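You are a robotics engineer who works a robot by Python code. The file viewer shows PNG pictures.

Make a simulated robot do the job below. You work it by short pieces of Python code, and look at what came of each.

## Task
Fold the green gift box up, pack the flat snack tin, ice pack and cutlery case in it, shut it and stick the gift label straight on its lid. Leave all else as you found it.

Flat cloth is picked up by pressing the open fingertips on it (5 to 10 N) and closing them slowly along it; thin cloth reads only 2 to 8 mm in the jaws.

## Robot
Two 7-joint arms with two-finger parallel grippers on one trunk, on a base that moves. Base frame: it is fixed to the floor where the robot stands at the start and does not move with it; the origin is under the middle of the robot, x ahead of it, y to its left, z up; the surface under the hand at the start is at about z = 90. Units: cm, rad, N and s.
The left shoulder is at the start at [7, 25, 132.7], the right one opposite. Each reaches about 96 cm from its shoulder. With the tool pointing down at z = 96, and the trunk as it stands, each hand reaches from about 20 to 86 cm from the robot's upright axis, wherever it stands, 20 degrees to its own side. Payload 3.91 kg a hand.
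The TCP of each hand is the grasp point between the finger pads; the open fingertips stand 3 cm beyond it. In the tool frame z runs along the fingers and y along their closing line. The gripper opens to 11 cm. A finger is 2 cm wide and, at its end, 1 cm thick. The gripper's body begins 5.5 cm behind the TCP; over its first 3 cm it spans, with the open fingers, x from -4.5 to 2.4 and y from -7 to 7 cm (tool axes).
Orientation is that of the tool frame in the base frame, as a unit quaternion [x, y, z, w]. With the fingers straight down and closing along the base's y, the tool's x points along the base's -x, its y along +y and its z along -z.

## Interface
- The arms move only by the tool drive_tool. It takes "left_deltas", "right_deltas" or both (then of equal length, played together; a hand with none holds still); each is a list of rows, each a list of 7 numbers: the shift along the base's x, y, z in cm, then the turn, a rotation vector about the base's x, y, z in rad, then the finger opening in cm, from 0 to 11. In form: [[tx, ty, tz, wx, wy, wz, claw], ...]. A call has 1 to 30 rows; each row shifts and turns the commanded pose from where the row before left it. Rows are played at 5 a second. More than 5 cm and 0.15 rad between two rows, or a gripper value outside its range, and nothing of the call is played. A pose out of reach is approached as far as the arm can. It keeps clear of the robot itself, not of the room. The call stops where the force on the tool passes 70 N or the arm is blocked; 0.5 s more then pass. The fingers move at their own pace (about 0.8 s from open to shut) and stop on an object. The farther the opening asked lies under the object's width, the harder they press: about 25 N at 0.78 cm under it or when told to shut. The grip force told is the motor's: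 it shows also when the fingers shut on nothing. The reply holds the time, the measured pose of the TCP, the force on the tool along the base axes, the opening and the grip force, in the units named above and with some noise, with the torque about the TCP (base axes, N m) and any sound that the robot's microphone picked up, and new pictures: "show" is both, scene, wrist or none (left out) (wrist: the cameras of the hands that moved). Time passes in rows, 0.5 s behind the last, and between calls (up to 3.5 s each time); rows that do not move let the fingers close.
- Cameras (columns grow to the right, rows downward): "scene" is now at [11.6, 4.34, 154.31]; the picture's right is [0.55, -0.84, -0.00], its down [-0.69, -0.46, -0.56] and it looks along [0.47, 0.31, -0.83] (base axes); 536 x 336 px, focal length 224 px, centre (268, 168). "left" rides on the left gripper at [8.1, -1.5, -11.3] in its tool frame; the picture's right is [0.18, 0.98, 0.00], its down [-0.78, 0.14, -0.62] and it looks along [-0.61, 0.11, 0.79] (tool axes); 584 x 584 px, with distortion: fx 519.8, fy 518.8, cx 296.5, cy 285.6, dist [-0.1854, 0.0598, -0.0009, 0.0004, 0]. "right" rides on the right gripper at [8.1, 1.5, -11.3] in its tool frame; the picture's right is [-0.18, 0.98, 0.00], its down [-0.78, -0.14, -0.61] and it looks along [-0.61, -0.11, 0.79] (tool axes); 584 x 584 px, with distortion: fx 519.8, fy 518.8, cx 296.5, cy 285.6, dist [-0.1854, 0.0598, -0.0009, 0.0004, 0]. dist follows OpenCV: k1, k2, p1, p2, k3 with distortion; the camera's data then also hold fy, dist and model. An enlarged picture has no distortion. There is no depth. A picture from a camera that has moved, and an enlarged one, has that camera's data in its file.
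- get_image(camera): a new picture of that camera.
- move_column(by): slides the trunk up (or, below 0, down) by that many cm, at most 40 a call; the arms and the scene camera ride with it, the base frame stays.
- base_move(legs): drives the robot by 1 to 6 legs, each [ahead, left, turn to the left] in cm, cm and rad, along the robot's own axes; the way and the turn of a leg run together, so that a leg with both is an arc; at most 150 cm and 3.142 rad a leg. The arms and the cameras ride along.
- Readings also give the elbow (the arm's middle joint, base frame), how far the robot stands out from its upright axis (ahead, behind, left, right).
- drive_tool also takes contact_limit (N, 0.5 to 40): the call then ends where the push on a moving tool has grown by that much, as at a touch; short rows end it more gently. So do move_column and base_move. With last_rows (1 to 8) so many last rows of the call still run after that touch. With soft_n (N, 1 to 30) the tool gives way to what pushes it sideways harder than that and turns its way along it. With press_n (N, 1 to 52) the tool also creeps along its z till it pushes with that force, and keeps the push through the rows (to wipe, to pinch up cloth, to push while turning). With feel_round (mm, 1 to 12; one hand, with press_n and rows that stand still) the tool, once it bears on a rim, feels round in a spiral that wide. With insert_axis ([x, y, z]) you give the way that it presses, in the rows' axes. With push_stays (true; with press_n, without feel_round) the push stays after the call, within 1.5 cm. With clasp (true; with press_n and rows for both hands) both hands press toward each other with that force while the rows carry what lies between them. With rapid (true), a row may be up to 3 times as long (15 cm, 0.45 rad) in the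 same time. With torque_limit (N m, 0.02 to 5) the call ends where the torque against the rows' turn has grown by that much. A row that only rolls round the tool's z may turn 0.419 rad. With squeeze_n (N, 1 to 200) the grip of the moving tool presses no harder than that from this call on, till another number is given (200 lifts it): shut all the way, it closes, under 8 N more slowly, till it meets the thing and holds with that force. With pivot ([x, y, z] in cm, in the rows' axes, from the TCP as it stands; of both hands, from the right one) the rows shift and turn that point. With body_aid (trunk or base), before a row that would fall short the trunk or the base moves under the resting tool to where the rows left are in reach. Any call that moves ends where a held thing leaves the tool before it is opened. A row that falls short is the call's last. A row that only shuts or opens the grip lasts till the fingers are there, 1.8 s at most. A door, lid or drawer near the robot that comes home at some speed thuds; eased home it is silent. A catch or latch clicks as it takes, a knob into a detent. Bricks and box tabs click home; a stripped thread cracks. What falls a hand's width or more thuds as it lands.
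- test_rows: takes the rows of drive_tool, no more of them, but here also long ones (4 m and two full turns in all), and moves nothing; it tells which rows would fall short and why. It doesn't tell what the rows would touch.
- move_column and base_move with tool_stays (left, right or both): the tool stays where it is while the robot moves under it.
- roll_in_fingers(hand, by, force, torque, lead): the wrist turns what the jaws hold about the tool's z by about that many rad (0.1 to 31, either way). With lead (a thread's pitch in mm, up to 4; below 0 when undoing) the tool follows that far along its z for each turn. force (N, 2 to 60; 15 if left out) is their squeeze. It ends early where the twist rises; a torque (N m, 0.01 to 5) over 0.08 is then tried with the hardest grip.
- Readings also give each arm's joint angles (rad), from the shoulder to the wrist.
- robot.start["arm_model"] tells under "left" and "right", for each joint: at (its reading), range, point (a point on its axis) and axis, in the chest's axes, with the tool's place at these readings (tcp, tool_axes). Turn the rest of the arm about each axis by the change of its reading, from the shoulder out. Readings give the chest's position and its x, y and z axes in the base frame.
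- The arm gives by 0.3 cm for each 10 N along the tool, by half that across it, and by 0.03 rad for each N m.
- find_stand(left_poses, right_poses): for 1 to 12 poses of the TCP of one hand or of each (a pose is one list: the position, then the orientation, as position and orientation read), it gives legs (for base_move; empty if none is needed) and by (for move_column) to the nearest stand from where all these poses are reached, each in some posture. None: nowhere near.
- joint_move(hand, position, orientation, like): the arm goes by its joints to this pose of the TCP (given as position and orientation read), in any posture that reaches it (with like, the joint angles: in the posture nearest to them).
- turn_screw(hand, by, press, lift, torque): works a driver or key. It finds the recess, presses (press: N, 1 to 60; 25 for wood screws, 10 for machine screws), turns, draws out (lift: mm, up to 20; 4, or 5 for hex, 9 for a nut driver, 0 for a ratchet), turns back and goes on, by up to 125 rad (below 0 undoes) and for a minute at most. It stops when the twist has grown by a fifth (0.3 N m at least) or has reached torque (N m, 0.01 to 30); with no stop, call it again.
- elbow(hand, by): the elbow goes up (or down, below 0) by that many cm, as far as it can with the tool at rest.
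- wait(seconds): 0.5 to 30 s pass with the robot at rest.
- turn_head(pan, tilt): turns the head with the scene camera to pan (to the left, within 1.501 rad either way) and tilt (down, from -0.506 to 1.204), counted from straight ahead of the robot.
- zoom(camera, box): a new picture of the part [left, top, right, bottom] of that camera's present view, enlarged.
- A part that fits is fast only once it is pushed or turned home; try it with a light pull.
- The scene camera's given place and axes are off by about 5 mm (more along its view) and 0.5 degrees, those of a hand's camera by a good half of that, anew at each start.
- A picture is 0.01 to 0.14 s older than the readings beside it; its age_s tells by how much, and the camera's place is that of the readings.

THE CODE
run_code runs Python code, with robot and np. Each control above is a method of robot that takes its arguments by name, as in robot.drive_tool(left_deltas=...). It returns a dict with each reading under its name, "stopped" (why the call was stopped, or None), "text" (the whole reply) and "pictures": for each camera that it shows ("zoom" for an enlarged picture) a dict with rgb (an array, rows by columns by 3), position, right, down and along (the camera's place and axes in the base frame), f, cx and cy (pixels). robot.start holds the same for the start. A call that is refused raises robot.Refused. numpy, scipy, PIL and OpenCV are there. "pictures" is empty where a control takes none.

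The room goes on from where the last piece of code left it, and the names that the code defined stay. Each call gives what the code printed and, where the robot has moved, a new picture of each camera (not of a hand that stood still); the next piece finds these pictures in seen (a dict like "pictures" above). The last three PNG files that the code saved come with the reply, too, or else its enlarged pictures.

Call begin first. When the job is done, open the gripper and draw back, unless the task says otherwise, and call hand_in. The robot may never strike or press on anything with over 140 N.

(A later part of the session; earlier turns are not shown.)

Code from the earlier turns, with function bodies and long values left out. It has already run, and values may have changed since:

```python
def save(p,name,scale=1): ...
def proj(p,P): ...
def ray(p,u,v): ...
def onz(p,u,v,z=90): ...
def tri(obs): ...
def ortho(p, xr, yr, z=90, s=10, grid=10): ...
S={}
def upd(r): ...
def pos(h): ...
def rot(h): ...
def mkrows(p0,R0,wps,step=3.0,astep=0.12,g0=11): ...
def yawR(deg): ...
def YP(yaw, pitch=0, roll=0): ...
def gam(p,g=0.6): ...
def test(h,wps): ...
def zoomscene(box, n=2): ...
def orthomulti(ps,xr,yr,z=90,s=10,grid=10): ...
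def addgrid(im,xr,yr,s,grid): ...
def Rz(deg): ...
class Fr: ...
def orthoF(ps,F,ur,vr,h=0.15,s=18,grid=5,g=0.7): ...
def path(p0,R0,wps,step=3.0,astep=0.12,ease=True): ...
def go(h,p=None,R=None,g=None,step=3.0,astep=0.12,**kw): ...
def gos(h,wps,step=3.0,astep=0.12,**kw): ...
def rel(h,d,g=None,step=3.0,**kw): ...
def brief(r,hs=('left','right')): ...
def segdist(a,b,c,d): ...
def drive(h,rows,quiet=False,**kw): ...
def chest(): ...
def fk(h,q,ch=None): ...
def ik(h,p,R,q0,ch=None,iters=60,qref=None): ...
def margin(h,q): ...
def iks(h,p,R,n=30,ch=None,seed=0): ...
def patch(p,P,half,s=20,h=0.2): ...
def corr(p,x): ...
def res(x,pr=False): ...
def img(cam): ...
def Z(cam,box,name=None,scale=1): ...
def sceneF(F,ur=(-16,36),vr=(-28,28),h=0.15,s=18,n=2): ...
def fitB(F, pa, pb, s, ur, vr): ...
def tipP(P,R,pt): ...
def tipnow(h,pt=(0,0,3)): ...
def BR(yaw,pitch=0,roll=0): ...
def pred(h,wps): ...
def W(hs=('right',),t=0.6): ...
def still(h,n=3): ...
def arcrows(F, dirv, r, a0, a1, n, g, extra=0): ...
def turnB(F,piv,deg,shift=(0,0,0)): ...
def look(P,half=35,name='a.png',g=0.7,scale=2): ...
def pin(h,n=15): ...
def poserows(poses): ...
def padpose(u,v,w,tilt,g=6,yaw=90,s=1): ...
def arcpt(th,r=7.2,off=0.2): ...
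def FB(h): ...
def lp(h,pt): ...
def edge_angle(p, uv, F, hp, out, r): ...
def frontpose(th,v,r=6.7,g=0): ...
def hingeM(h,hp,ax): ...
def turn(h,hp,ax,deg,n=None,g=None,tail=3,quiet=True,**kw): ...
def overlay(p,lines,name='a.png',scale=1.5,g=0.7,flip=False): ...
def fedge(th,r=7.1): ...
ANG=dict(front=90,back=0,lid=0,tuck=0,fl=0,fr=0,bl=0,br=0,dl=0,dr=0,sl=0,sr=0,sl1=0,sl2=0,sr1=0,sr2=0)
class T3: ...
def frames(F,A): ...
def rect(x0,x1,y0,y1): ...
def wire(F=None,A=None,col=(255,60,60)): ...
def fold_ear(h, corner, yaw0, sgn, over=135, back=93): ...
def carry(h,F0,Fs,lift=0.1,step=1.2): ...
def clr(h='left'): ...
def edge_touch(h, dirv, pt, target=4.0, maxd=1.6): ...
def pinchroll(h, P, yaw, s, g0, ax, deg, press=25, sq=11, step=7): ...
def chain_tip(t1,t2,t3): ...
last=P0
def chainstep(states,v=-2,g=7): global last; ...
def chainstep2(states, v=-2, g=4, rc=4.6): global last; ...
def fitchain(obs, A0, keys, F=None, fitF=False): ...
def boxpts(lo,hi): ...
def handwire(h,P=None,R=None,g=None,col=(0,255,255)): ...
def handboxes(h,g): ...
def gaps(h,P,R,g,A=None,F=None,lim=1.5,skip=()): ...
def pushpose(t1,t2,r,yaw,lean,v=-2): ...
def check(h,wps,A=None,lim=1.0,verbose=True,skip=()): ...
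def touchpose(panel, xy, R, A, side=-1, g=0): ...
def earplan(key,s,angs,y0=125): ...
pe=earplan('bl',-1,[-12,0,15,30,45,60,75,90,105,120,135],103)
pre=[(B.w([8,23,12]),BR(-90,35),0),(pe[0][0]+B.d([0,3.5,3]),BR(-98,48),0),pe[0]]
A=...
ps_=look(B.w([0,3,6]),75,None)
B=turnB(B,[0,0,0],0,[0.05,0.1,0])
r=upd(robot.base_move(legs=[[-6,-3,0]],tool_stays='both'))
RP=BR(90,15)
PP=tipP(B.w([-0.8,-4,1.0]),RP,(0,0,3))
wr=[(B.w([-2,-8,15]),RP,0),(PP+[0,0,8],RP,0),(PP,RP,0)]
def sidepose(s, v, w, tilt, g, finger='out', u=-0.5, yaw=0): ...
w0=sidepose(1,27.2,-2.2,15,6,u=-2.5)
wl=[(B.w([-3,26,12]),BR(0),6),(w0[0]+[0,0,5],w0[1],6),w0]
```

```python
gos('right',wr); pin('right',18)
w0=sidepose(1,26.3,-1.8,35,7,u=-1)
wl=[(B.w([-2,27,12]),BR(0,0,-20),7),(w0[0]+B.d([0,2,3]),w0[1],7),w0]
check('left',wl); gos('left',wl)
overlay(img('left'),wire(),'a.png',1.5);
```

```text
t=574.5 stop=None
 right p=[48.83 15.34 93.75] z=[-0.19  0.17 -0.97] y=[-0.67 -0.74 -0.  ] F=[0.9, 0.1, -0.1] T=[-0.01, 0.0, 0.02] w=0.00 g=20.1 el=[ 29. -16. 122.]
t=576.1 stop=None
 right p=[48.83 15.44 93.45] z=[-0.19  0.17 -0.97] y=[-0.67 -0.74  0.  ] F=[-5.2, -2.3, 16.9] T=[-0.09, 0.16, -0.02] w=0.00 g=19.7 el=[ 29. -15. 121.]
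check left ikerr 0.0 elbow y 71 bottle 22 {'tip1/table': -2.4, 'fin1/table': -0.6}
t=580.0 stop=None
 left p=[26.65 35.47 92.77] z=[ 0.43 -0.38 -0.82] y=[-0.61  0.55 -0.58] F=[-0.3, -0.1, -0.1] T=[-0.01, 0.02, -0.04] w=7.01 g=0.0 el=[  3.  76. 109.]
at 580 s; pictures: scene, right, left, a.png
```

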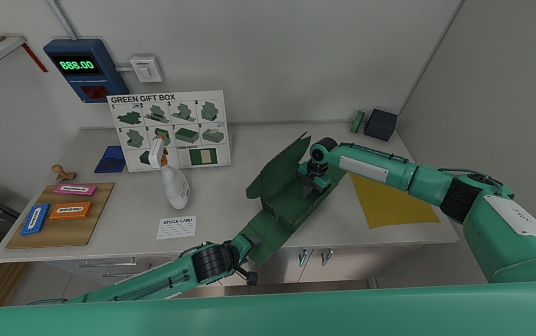

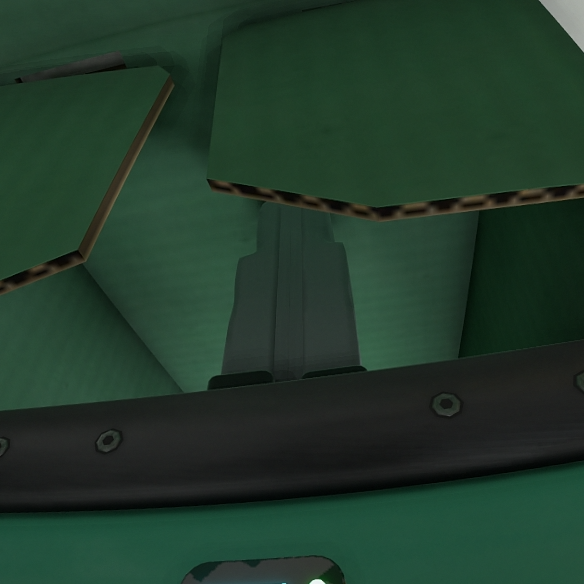

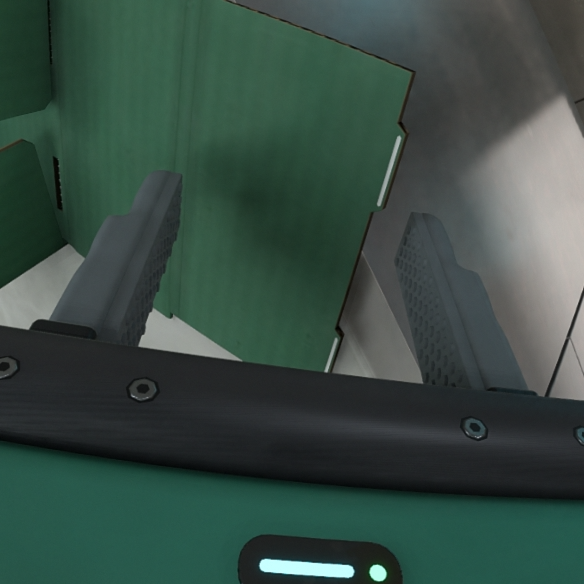

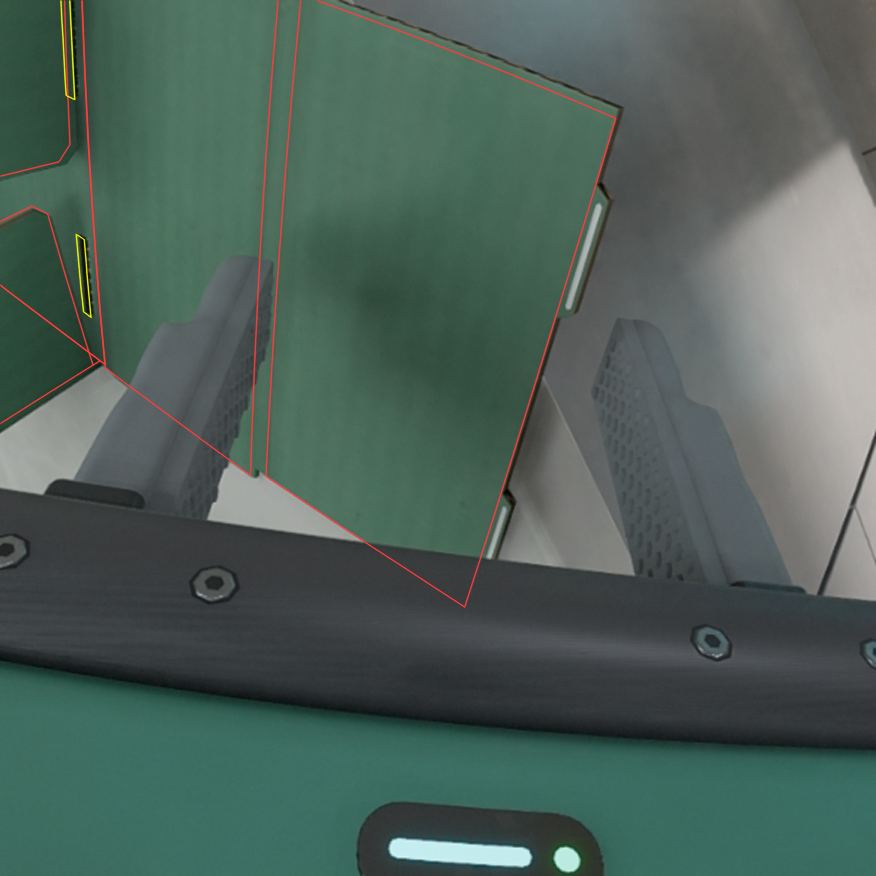

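```python
def side_pt(al,ph,r,off=0):
    a=np.radians([al,al+ph/2,al+ph]); L=np.array([7.35,0.65,r])
    return 10.75+L@np.cos(a)+off*np.sin(a[2]),0.15+L@np.sin(a)-off*np.cos(a[2])
def sidestate(s,al,ph,tilt,g,dn=2.2,u=-1):
    t=np.radians(tilt)
    if al+ph<90-tilt:
        v,w=side_pt(al,ph,7.2,0.15); v-=dn*np.sin(t); w-=dn*np.cos(t)
    else: v,w=side_pt(al,ph,7.2-dn,0.15)
    return sidepose(s,v,w,tilt,g,u=u)
def siderun(h,s,states,u=-1):
    global last
    ps=[last]+[sidestate(s,*x,u=u) for x in states]
    r=drive(h,poserows(ps)+[[0]*6+[ps[-1][2]]]*3,quiet=True); last=ps[-1]; print(states[-1],FB(h),S[h+'_elbow']); return r
def setside(A,s,al,ph):
    k='sl' if s>0 else 'sr'; A=dict(A); A[k]=al; A[k+'1']=A[k+'2']=ph/2; return A
last=w0
siderun('left',1,[(0,0,35,7),(3,2,35,7),(6,4,35,7),(10,7,35,7),(15,10,35,7)])
siderun('left',1,[(21,11,35,7),(27,12,35,7),(33,12,35,7),(39,12,35,7)])
a=overlay(img('left'),wire(A=setside(ANG,1,39,12)),None,1.1)
siderun('left',1,[(45,12,34,7),(52,12,30,6),(60,12,25,6)])
A=setside(ANG,1,60,12); b=overlay(img('left'),wire(A=A),None,1.1); save(np.hstack([a,b]),'a.png')
ps_=look(B.w([0,8,7]),70,None); b=overlay(ps_,wire(A=A),'c.png',2)
```

```text
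(15, 10, 35, 7) [ 0.26  0.91 -0.2 ] [5.52, 74.79, 108.93]
(39, 12, 35, 7) [-0.51  1.02 -0.8 ] [10.03, 71.95, 108.7]
(60, 12, 25, 6) [0.82 0.74 0.  ] [16.19, 66.41, 108.7]
at 585 s; pictures: scene, left, a.png, c.png
```

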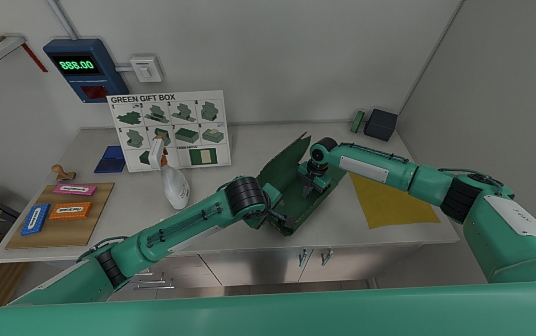

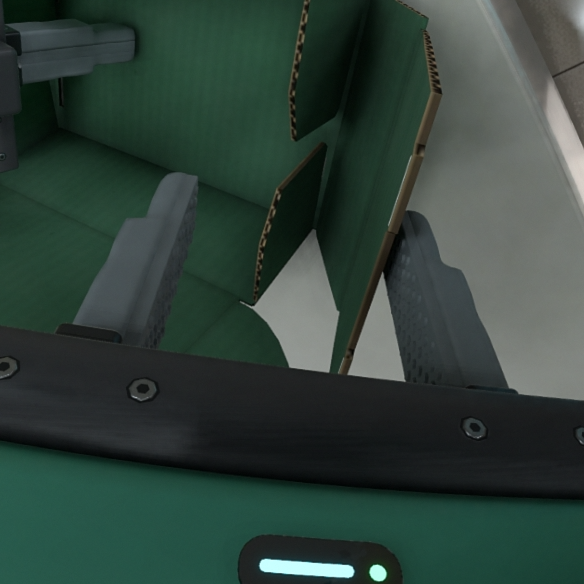

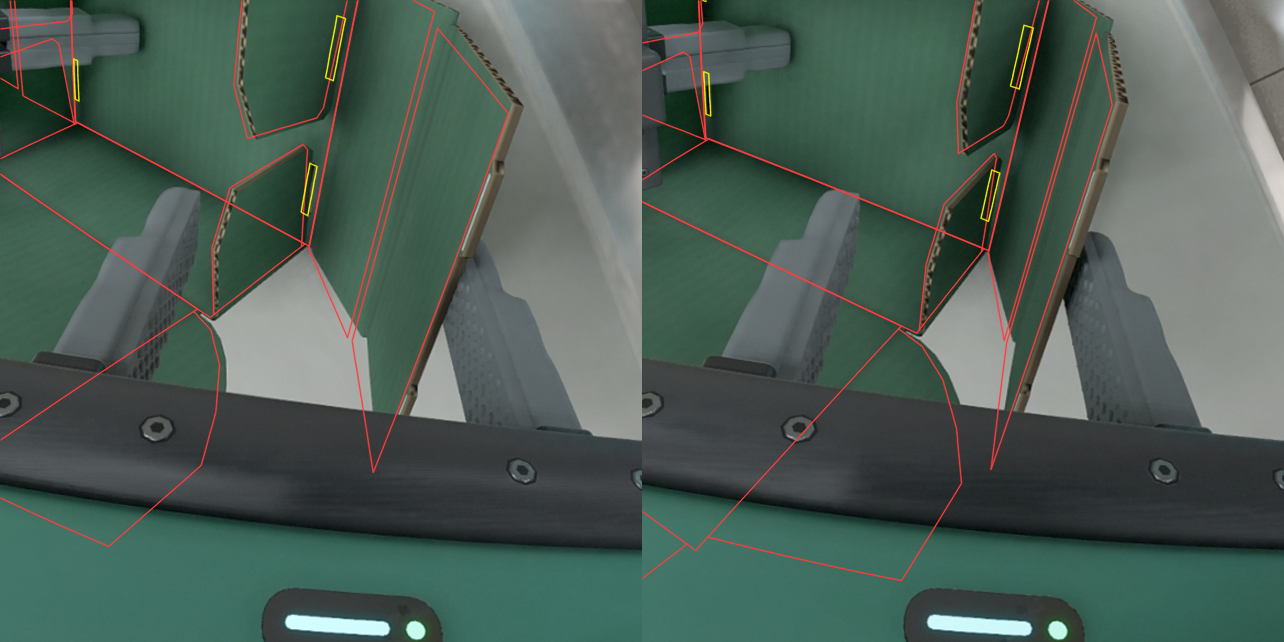

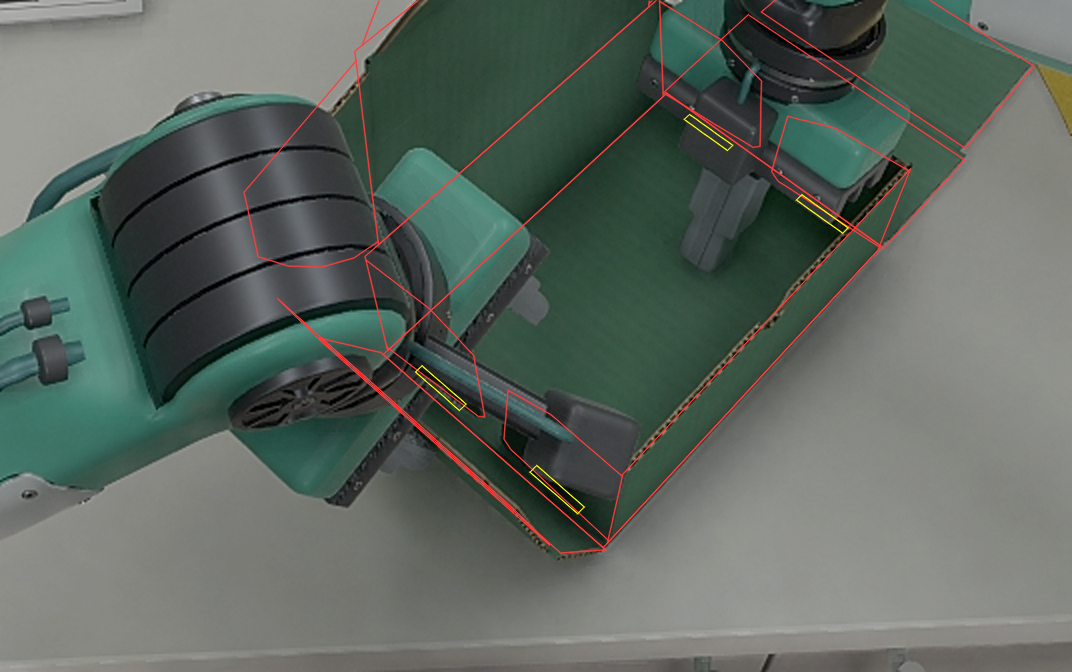

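```python
siderun('left',1,[(67,14,22,5),(74,15,18,5),(81,16,14,4.5),(88,18,10,4)])
a=overlay(img('left'),wire(A=setside(ANG,1,88,18)),None,1.1)
siderun('left',1,[(90,26,8,4),(90,36,6,4),(90,46,5,4)])
A=setside(ANG,1,90,46); b=overlay(img('left'),wire(A=A),None,1.1); save(np.hstack([a,b]),'a.png')
ps_=look(B.w([0,8,7]),70,None); b=overlay(ps_,wire(A=A),'c.png',2)
```

```text
(88, 18, 10, 4) [-1.23  0.77 -0.1 ] [22.8, 58.12, 111.45]
(90, 46, 5, 4) [0.29 1.47 2.2 ] [24.33, 55.07, 112.98]
at 587 s; pictures: scene, left, a.png, c.png
```

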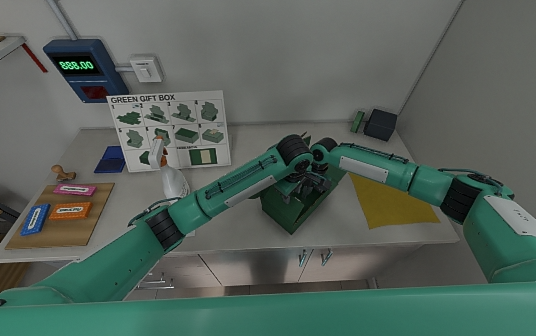

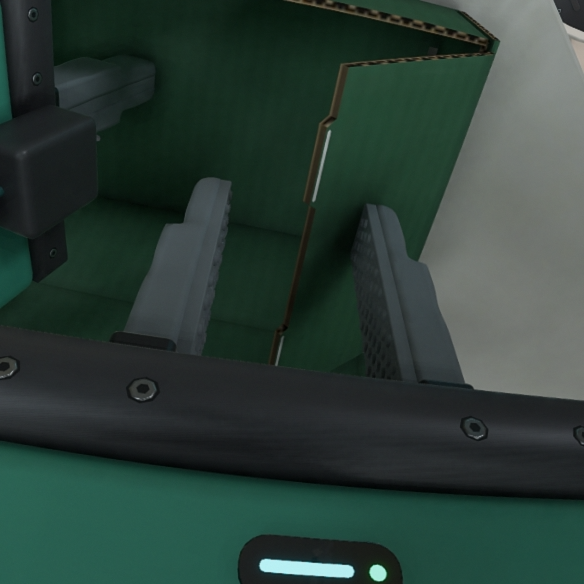

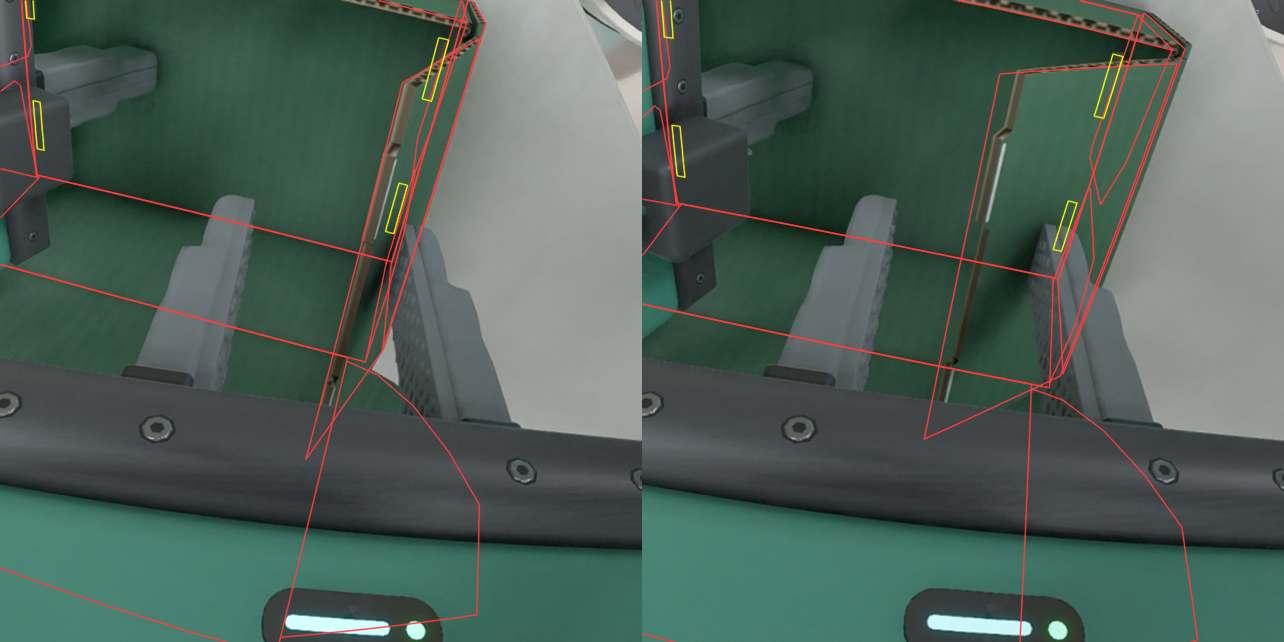

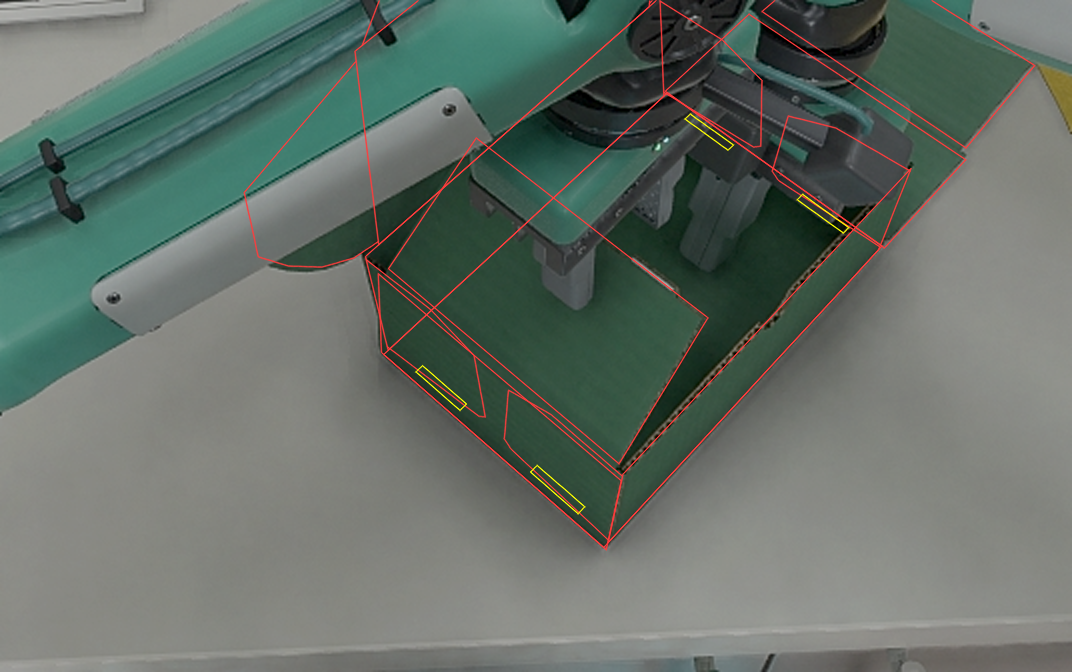

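```python
siderun('left',1,[(88,30,8,5),(80,22,12,6),(70,16,16,7),(60,12,20,8),(50,8,22,8)])
rel('left',B.d([0,1,6]),quiet=True)
A=setside(ANG,1,60,16); b=overlay(img('left'),wire(A=A),'a.png',1.5)
ps_=look(B.w([0,8,7]),70,None); b=overlay(ps_,wire(A=A),'c.png',2)
```

```text
(50, 8, 22, 8) [ 0.48 -0.38 -0.8 ] [15.65, 66.76, 109.07]
at 590 s; pictures: scene, left, a.png, c.png
```

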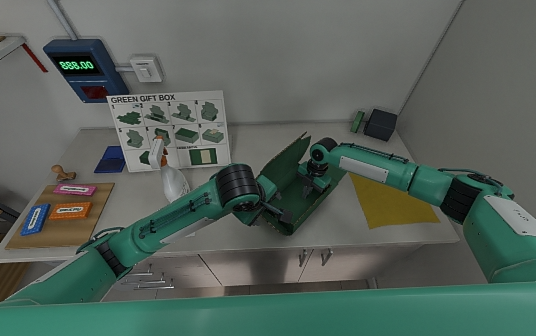

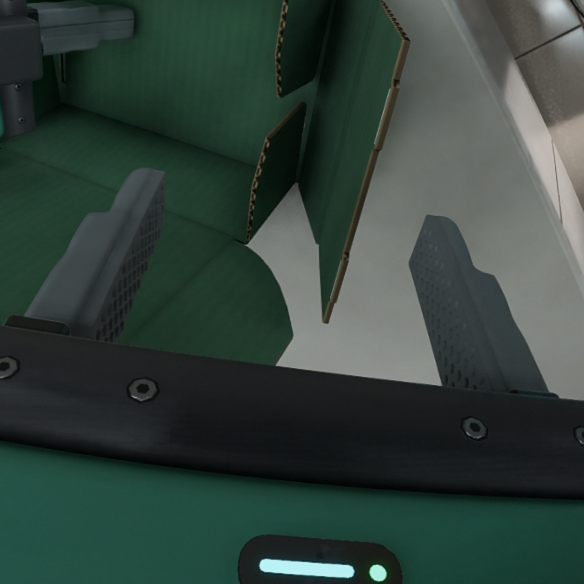

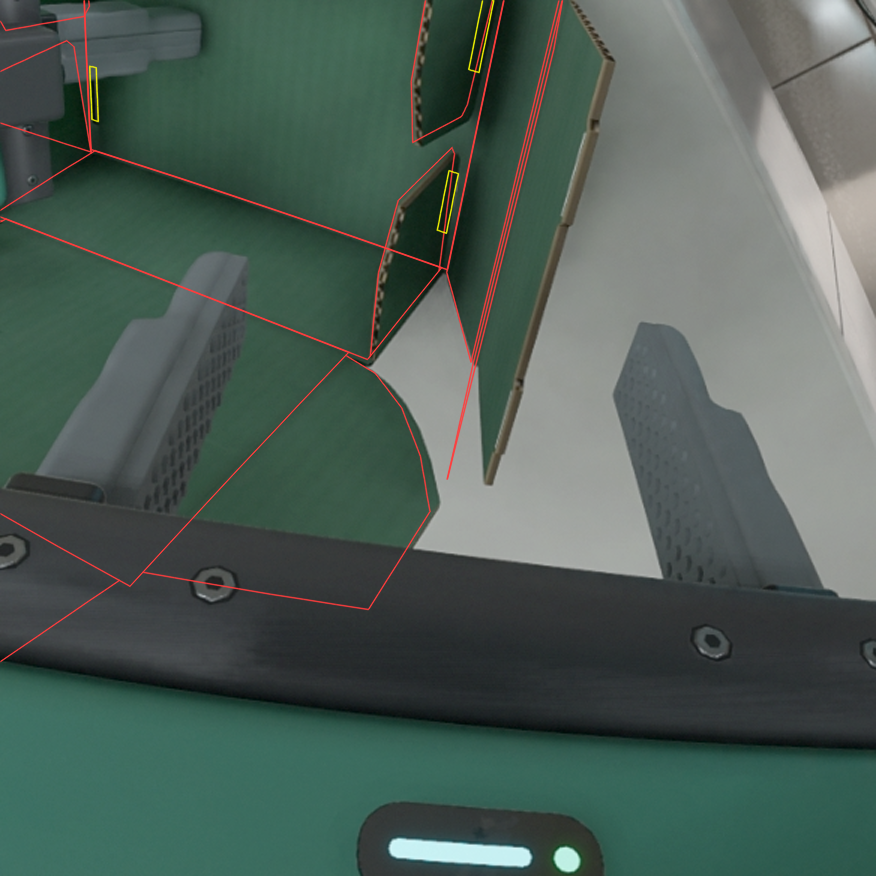

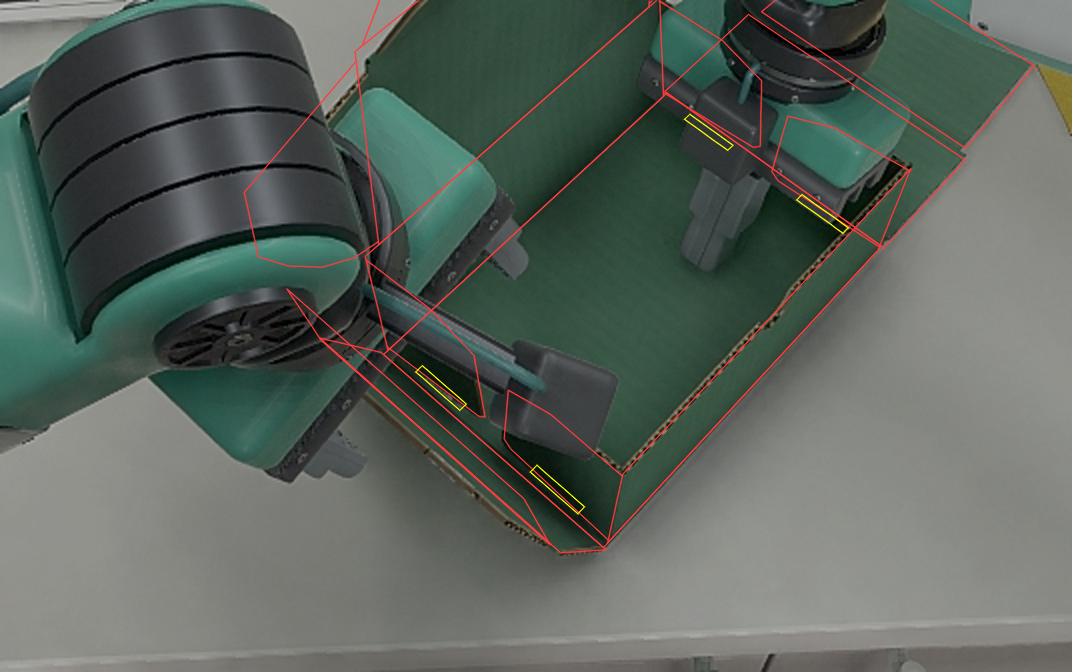

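```python
def backstate(s,al,ph,tilt,g=7.4,r=5.6,u=-0.3):
    v,w=side_pt(al,ph,r,0.15); t=np.radians(tilt)
    return sidepose(s,v+np.cos(t),w-np.sin(t),tilt,g,'in',u=u)
st=[(50,8,32),(58,12,30),(68,15,24),(78,17,18),(88,20,12),(90,32,8),(90,45,4),(90,58,2),(90,70,0),(90,82,0),(90,92,0)]
ps=[backstate(1,*x) for x in st]
A0=setside(ANG,1,57,10)
pre=[(pos('left')+B.d([0,8,2]),BR(0,0,-28),7.4),(ps[0][0]+B.d([0,1.5,2]),ps[0][1],7.4),ps[0]]
check('left',pre,A=A0); test('left',pre+ps)
for x,p in zip(st,ps): print(x,{k:v for k,v in gaps('left',*p,A=setside(ANG,1,x[0],x[1]),lim=1.2).items() if k[:3] not in('tip','fin')})
```

```text
check left ikerr 0.0 elbow y 69 bottle 24 {}
every row is in reach
(50, 8, 32) {}
(58, 12, 30) {}
(68, 15, 24) {}
(78, 17, 18) {}
(88, 20, 12) {}
(90, 32, 8) {}
(90, 45, 4) {}
(90, 58, 2) {}
(90, 70, 0) {}
(90, 82, 0) {}
(90, 92, 0) {}
at 590 s; pictures: scene
```

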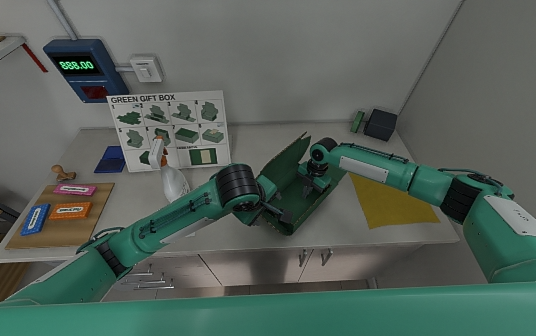

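```python
gos('left',pre)
r=drive('left',poserows(ps[:7])+still('left',2)); print(FB('left'))
a=overlay(img('left'),wire(A=setside(ANG,1,90,45)),None,1.1)
if not r['bad'] and np.linalg.norm(FB('left'))<7:
    r=drive('left',poserows(ps[6:])+still('left',3)); print(FB('left')); last=ps[-1]
A=setside(ANG,1,90,92); b=overlay(img('left'),wire(A=A),None,1.1); save(np.hstack([a,b]),'a.png')
ps_=look(B.w([0,8,7]),50,None); b=overlay(ps_,wire(A=A),'c.png',2)
```

```text
t=592.7 stop=None
 left p=[ 27.61  35.57 100.86] z=[ 0.39 -0.36 -0.85] y=[-0.63  0.57 -0.53] F=[-0.6, 0.8, -0.1] T=[-0.01, -0.03, -0.02] w=7.45 g=0.2 el=[  6.  76. 109.]
t=594.4 stop=None
 left p=[ 37.48  26.87 104.68] z=[ 0.05 -0.05 -1.  ] y=[-0.74  0.67 -0.07] F=[-1.0, 0.1, 1.0] T=[-0.04, -0.01, -0.04] w=7.42 g=0.2 el=[ 23.  61. 112.]
[-0.59  0.81  1.  ]
t=595.9 stop=None
 left p=[ 39.01  25.5  100.91] z=[ 0. -0. -1.] y=[-0.74  0.67 -0.01] F=[0.9, 0.4, 2.3] T=[-0.04, -0.12, -0.02] w=7.43 g=0.2 el=[ 25.  60. 115.]
[ 0.9 -0.4  2.3]
at 596 s; pictures: scene, left, a.png, c.png
```

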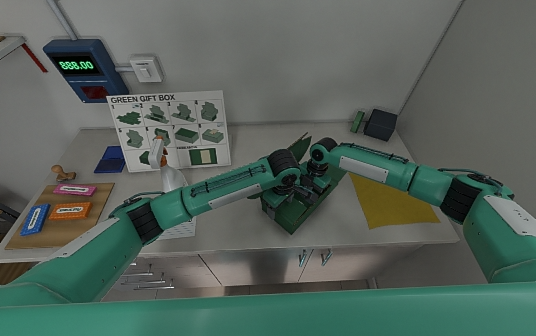

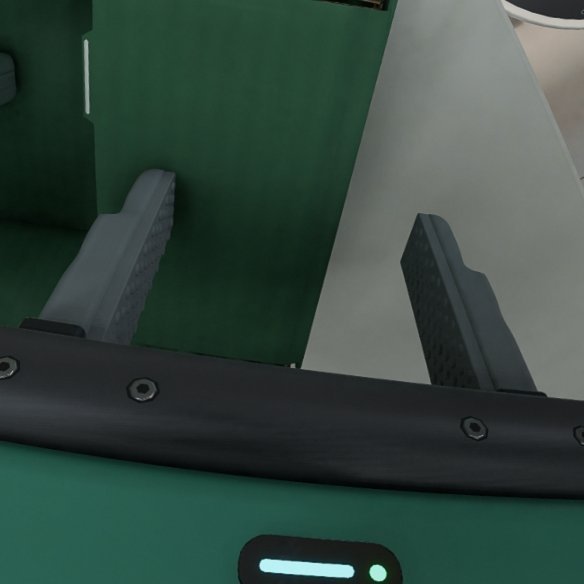

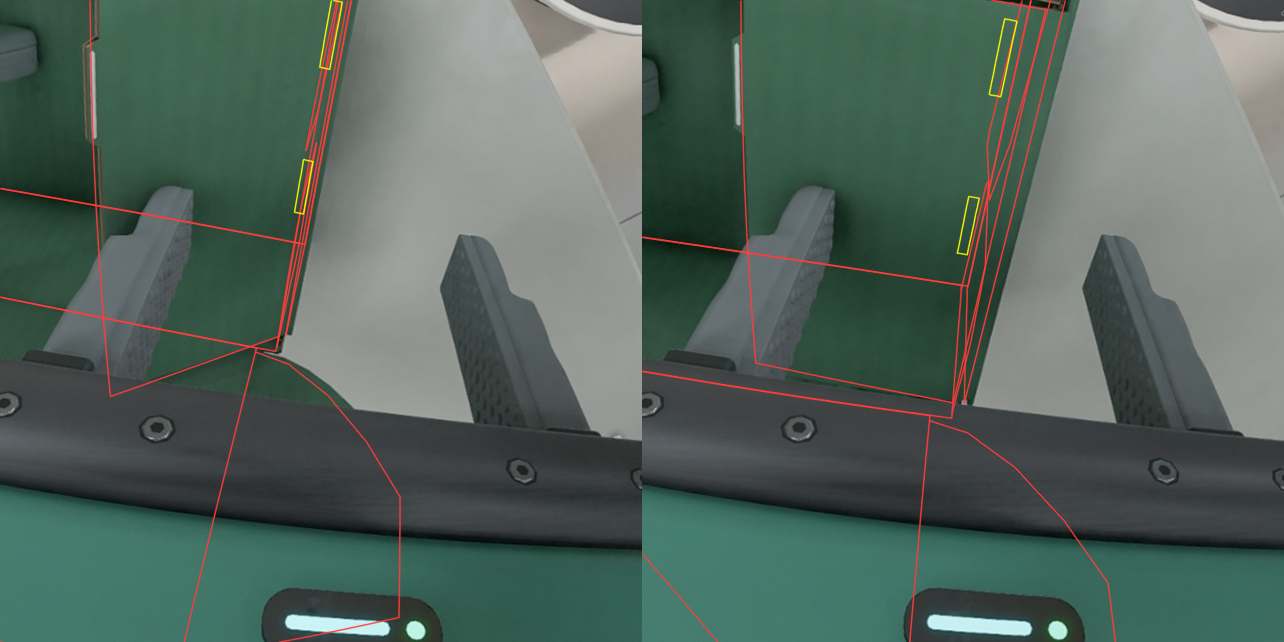

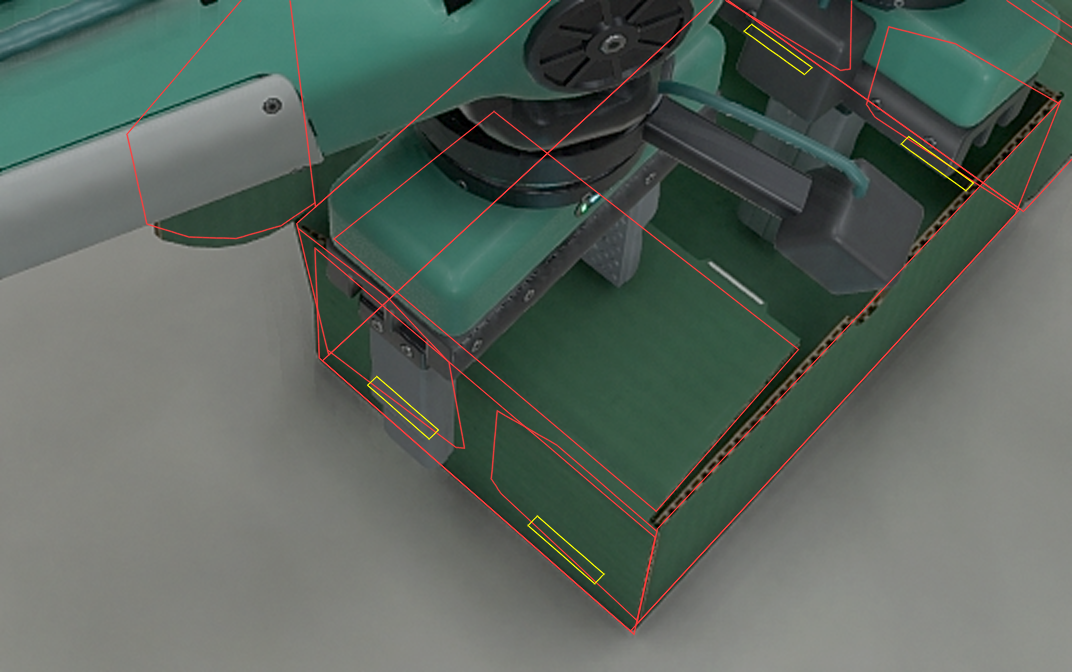

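```python
def sq(s,vi,w,vo,u=-0.3): return sidepose(s,vi,w,0,vo-vi,'in',u=u)
def sqrun(h,s,L,u=-0.3):
    global last
    for x in L:
        p=sq(s,*x,u=u); rows=poserows([last,p]); rows=[list(np.array(rw[:6])/3)+[float(g)] for rw in rows[:1] for g in np.linspace(last[2],p[2],4)[1:]] if len(rows)==1 and abs(last[2]-p[2])>0.95 else [list(np.array(rw[:6])/2)+[p[2]] for rw in rows for _ in range(2)]
        r=drive(h,rows+[[0]*6+[p[2]]]*2,quiet=True); last=p; print(x,FB(h),S[h+'_grip_width'],S[h+'_grasp_force'],[l for l in r['text'].split('\n') if 'click' in l or 'sound' in l or 'heard' in l])
        if r['bad'] or np.linalg.norm(FB(h))>12: return False
    return True
ok=sqrun('left',1,[(5.6,6.5,12.4),(5.9,5.25,11.6),(6.5,4.05,11.15)])
A=setside(ANG,1,90,135); b=overlay(img('left'),wire(A=A),'a.png',1.5)
ps_=look(B.w([0,8,7]),50,None); b=overlay(ps_,wire(A=A),'c.png',2)
```

```text
(5.6, 6.5, 12.4) [0.74 0.53 3.7 ] 6.75 0.2 []
(5.9, 5.25, 11.6) [0.1  0.63 2.8 ] 5.74 0.0 []
(6.5, 4.05, 11.15) [-0.29 -1.47  1.2 ] 4.62 0.5 []
at 599 s; pictures: scene, left, a.png, c.png
```

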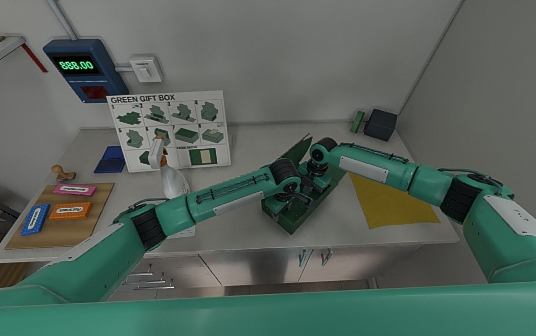

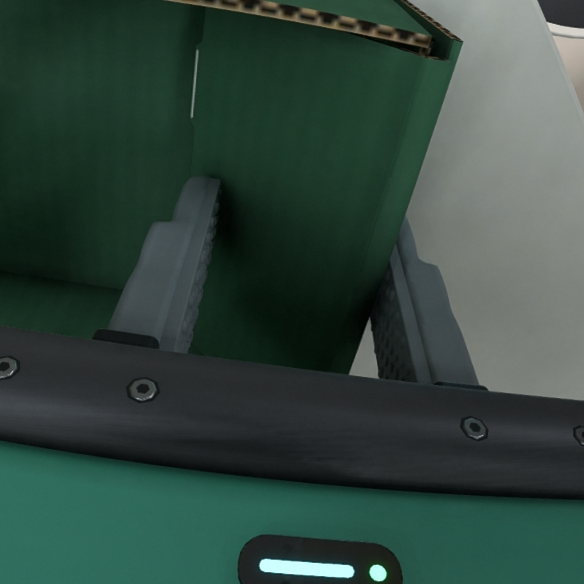

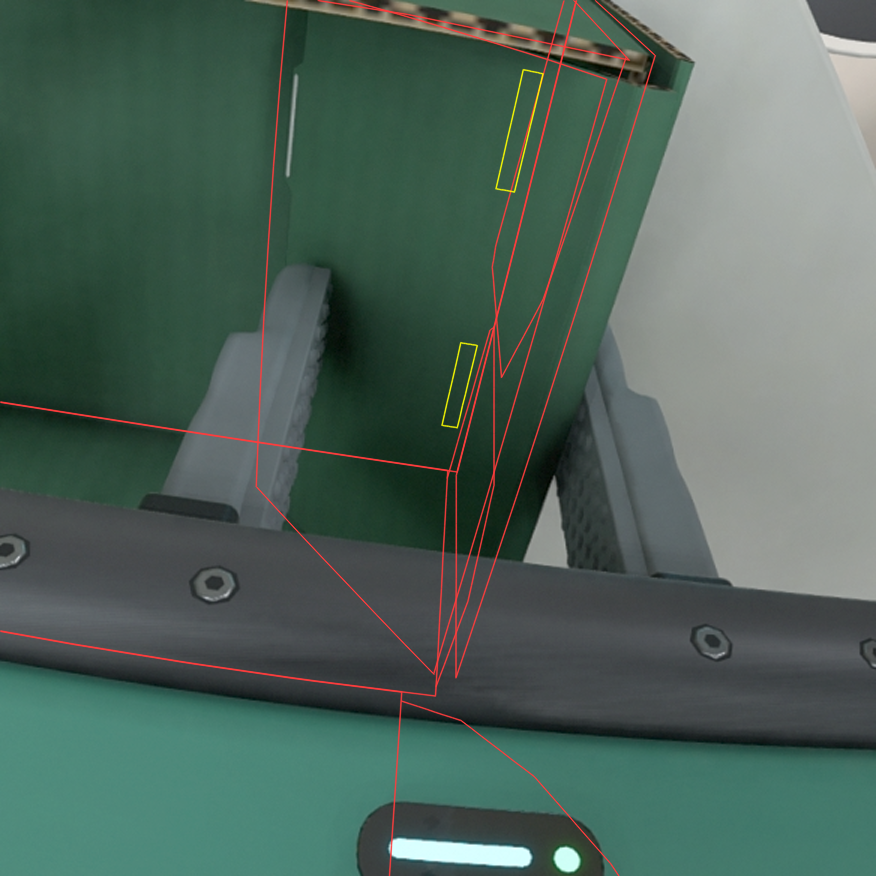

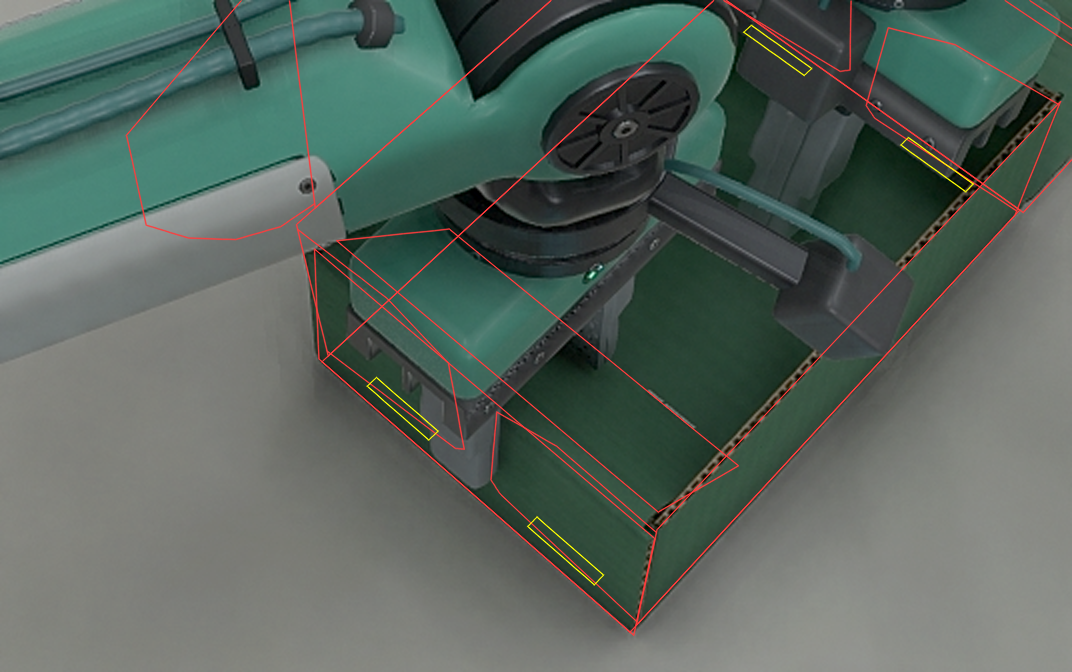

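```python
ok=sqrun('left',1,[(7.5,3.1,11.05),(8.3,2.6,11.0),(9.0,2.3,11.0),(9.6,2.2,10.95)])
if ok:
    p=sq(1,10.0,2.2,10.95); rows=poserows([last,p]); rows[-1][6]=0
    r=drive('left',rows+[[0]*7]*4); print(r['text'])
A=setside(ANG,1,90,180); b=overlay(img('left'),wire(A=A),'a.png',1.5)
```

```text
(7.5, 3.1, 11.05) [ 0.56 -1.52  2.2 ] 3.59 0.4 []
t=601.2 stop=stopped in row 4 (left hand): the held thing left the tool; the commanded pose is now the measured one
 left p=[38.87 25.48 95.62] z=[-0.   -0.01 -1.  ] y=[-0.74  0.67 -0.  ] F=[-0.6, -0.3, -0.7] T=[-0.12, -0.07, 0.0] w=2.79 g=2.0 el=[ 24.  59. 113.]
(8.3, 2.6, 11.0) [-0.62  0.25 -0.7 ] 2.79 2.0 []
at 601 s; pictures: scene, left, a.png
```

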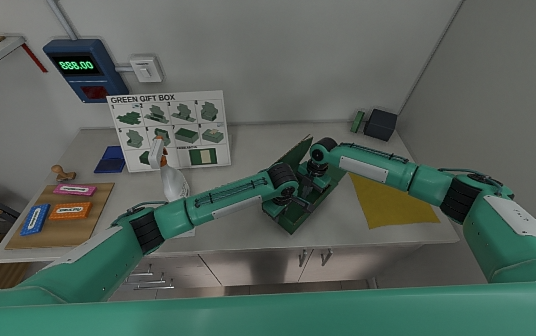

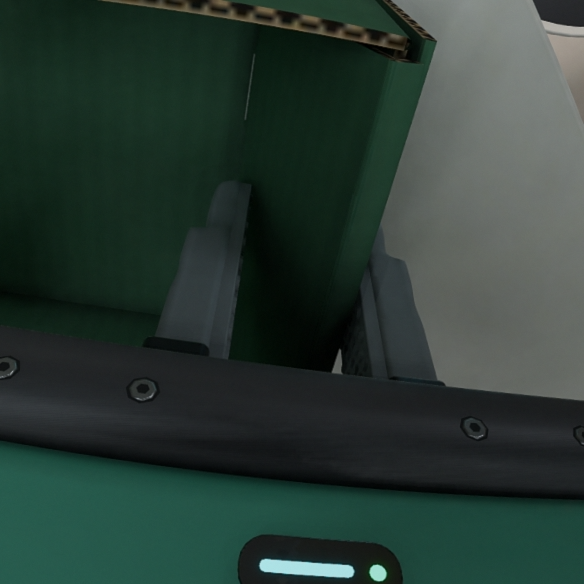

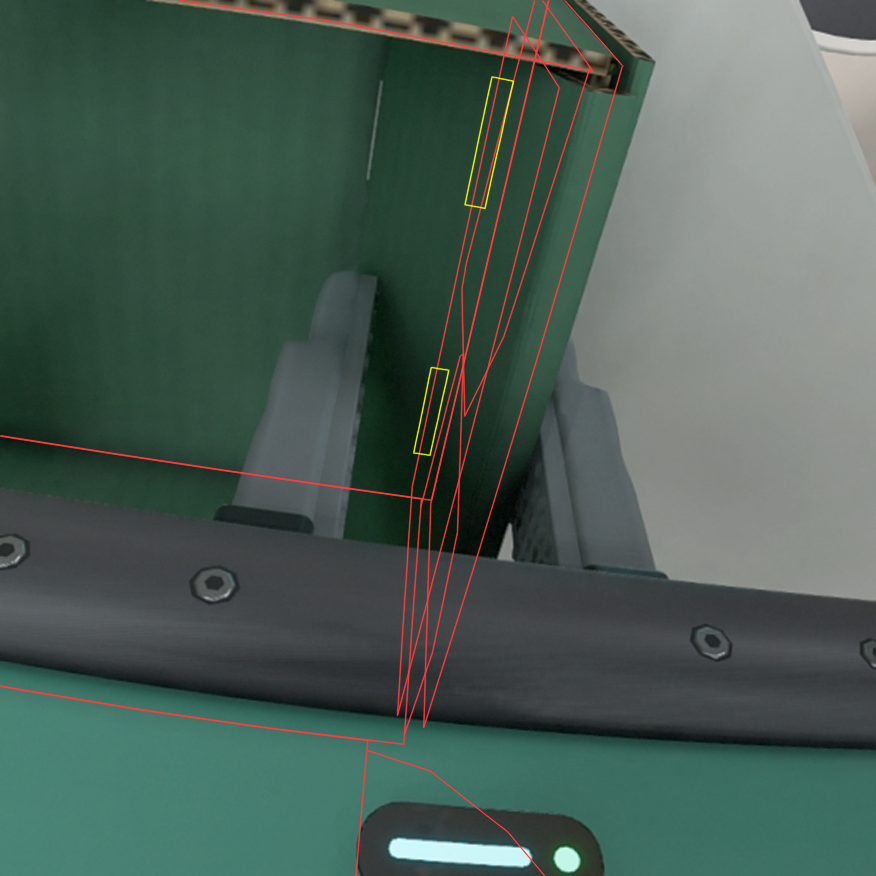

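```python
last=(pos('left'),rot('left'),2.75)
for x in [(9.0,2.3,11.0),(9.6,2.2,10.95)]:
    ok=sqrun('left',1,[x])
    if not ok: last=(pos('left'),rot('left'),S['left_grip_width'])
p=sq(1,10.0,2.2,10.95); rows=poserows([last,p]); rows[-1][6]=0
r=drive('left',rows+[[0]*7]*4); print(r['text'])
A=setside(ANG,1,90,180); b=overlay(img('left'),wire(A=A),'a.png',1.5)
```

```text
(9.0, 2.3, 11.0) [ 0.8  -2.24  1.2 ] 2.07 1.3 []
(9.6, 2.2, 10.95) [ 0.93 -2.53  0.7 ] 1.38 1.6 []
t=604.8 stop=None
 left p=[38.16 25.97 95.2 ] z=[ 0.    0.01 -1.  ] y=[-0.74  0.67  0.  ] F=[2.4, 0.2, 0.4] T=[-0.11, 0.0, -0.01] w=0.88 g=24.6 el=[ 24.  60. 113.]
time: 604.8
left_position: [38.16, 25.97, 95.2]
left_orientation: [-0.408, 0.913, 0.002, 0.002]
left_wrist_force: [2.4, 0.2, 0.4]
left_mean force: [2.23, -0.53, 0.52]
left_wrist_torque: [-0.11, 0.0, -0.01]
left_grip_width: 0.88
left_grasp_force: 24.6
left_joint angles: [0.75, 0.173, -1.297, 1.606, 0.761, -1.662, 2.046]
left_elbow: [23.51, 60.03, 112.8]
right_position: [49.16, 15.52, 93.47]
right_orientation: [0.926, -0.355, -0.12, -0.048]
right_wrist_force: [-3.2, -0.9, 16.5]
right_mean force: [-3.36, -2.14, 17.9]
right_still pressing with: 18
right_wrist_torque: [-0.08, 0.08, 0.0]
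right_grip_width: 0.0
right_grasp_force: 19.2
right_joint angles: [0.949, 0.59, -1.388, 1.433, 1.347, -1.314, -1.548]
right_elbow: [29.37, -15.48, 121.69]
left joints allow a turn about the tool's z of: [5.411, -1.396]
trunk travel left (down, up): [-84.8, 9.2]
robot x, y, heading: [-8.84, 28.23, 0.071]
stands out: [66.3, 29.0, 36.9, 53.7]
chest position: [-8.6, 27.49, 141.25]
chest axes: [[0.9975, 0.0709, -0.0022], [-0.0709, 0.9975, 0.0007], [0.0022, -0.0005, 1.0]]
head pan, tilt: [-0.049, 0.901]
stops so far: 1
at 605 s; pictures: scene, left, a.png
```

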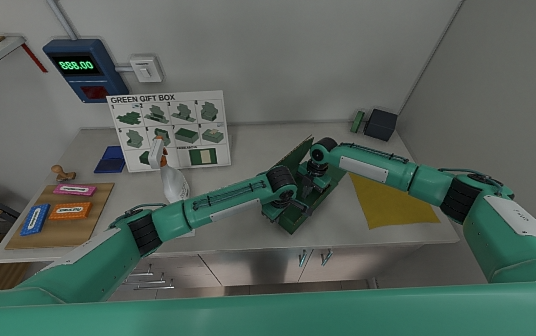

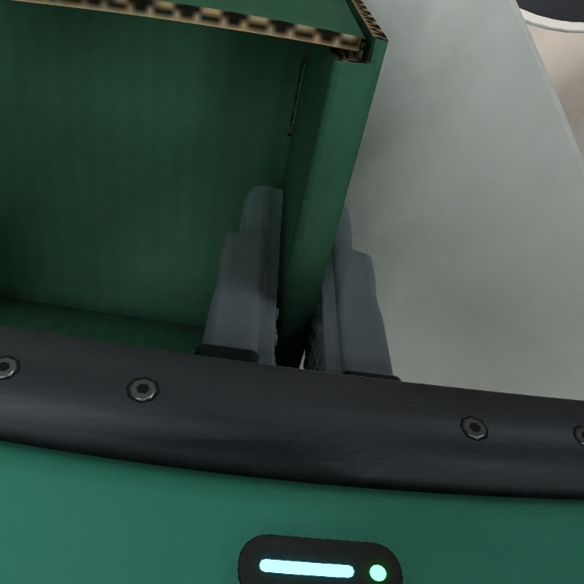

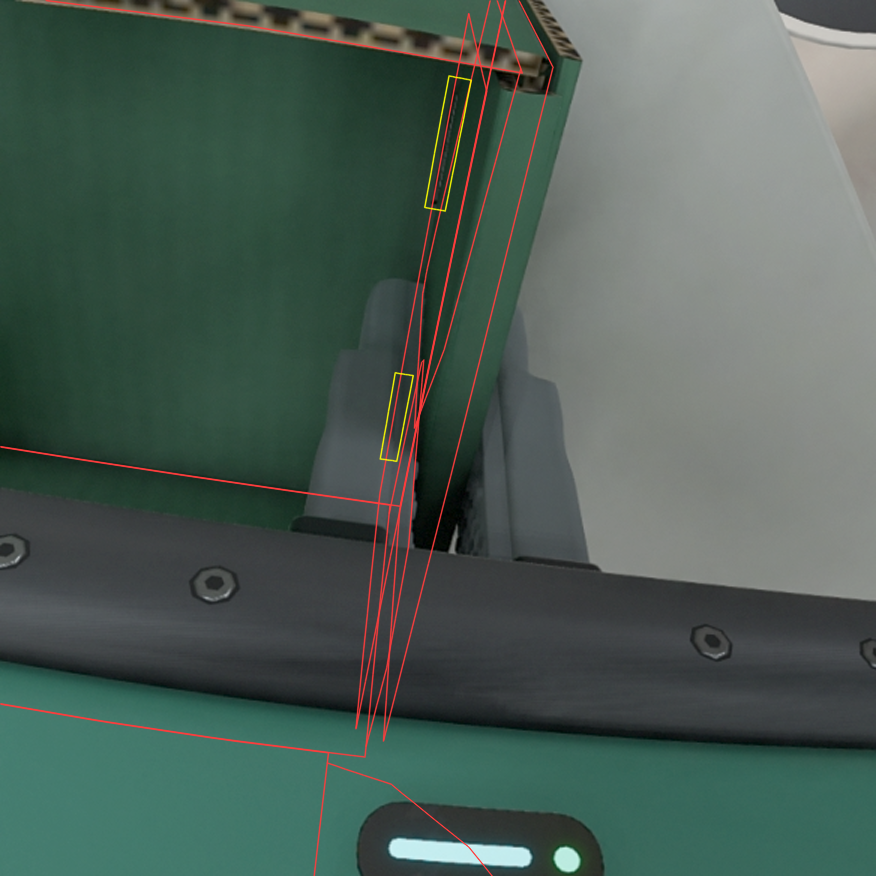

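```python
a=gam(Z('left',[240,30,360,150]),0.5)
def snd(r): return [l for l in r['text'].split('\n') if any(k in l for k in('click','sound','heard','thud','crack'))]
r=drive('left',[[0]*6+[1.8]]*5); print(snd(r))
b=gam(Z('left',[240,30,360,150]),0.5); save(np.hstack([a,b]),'a.png')
```

```text
t=606.6 stop=None
 left p=[38.09 26.09 95.18] z=[ 0.    0.01 -1.  ] y=[-0.74  0.67  0.  ] F=[-0.6, -1.8, 0.5] T=[0.0, -0.01, 0.01] w=1.78 g=0.6 el=[ 23.  60. 113.]
[]
at 607 s; pictures: scene, left, a.png
```

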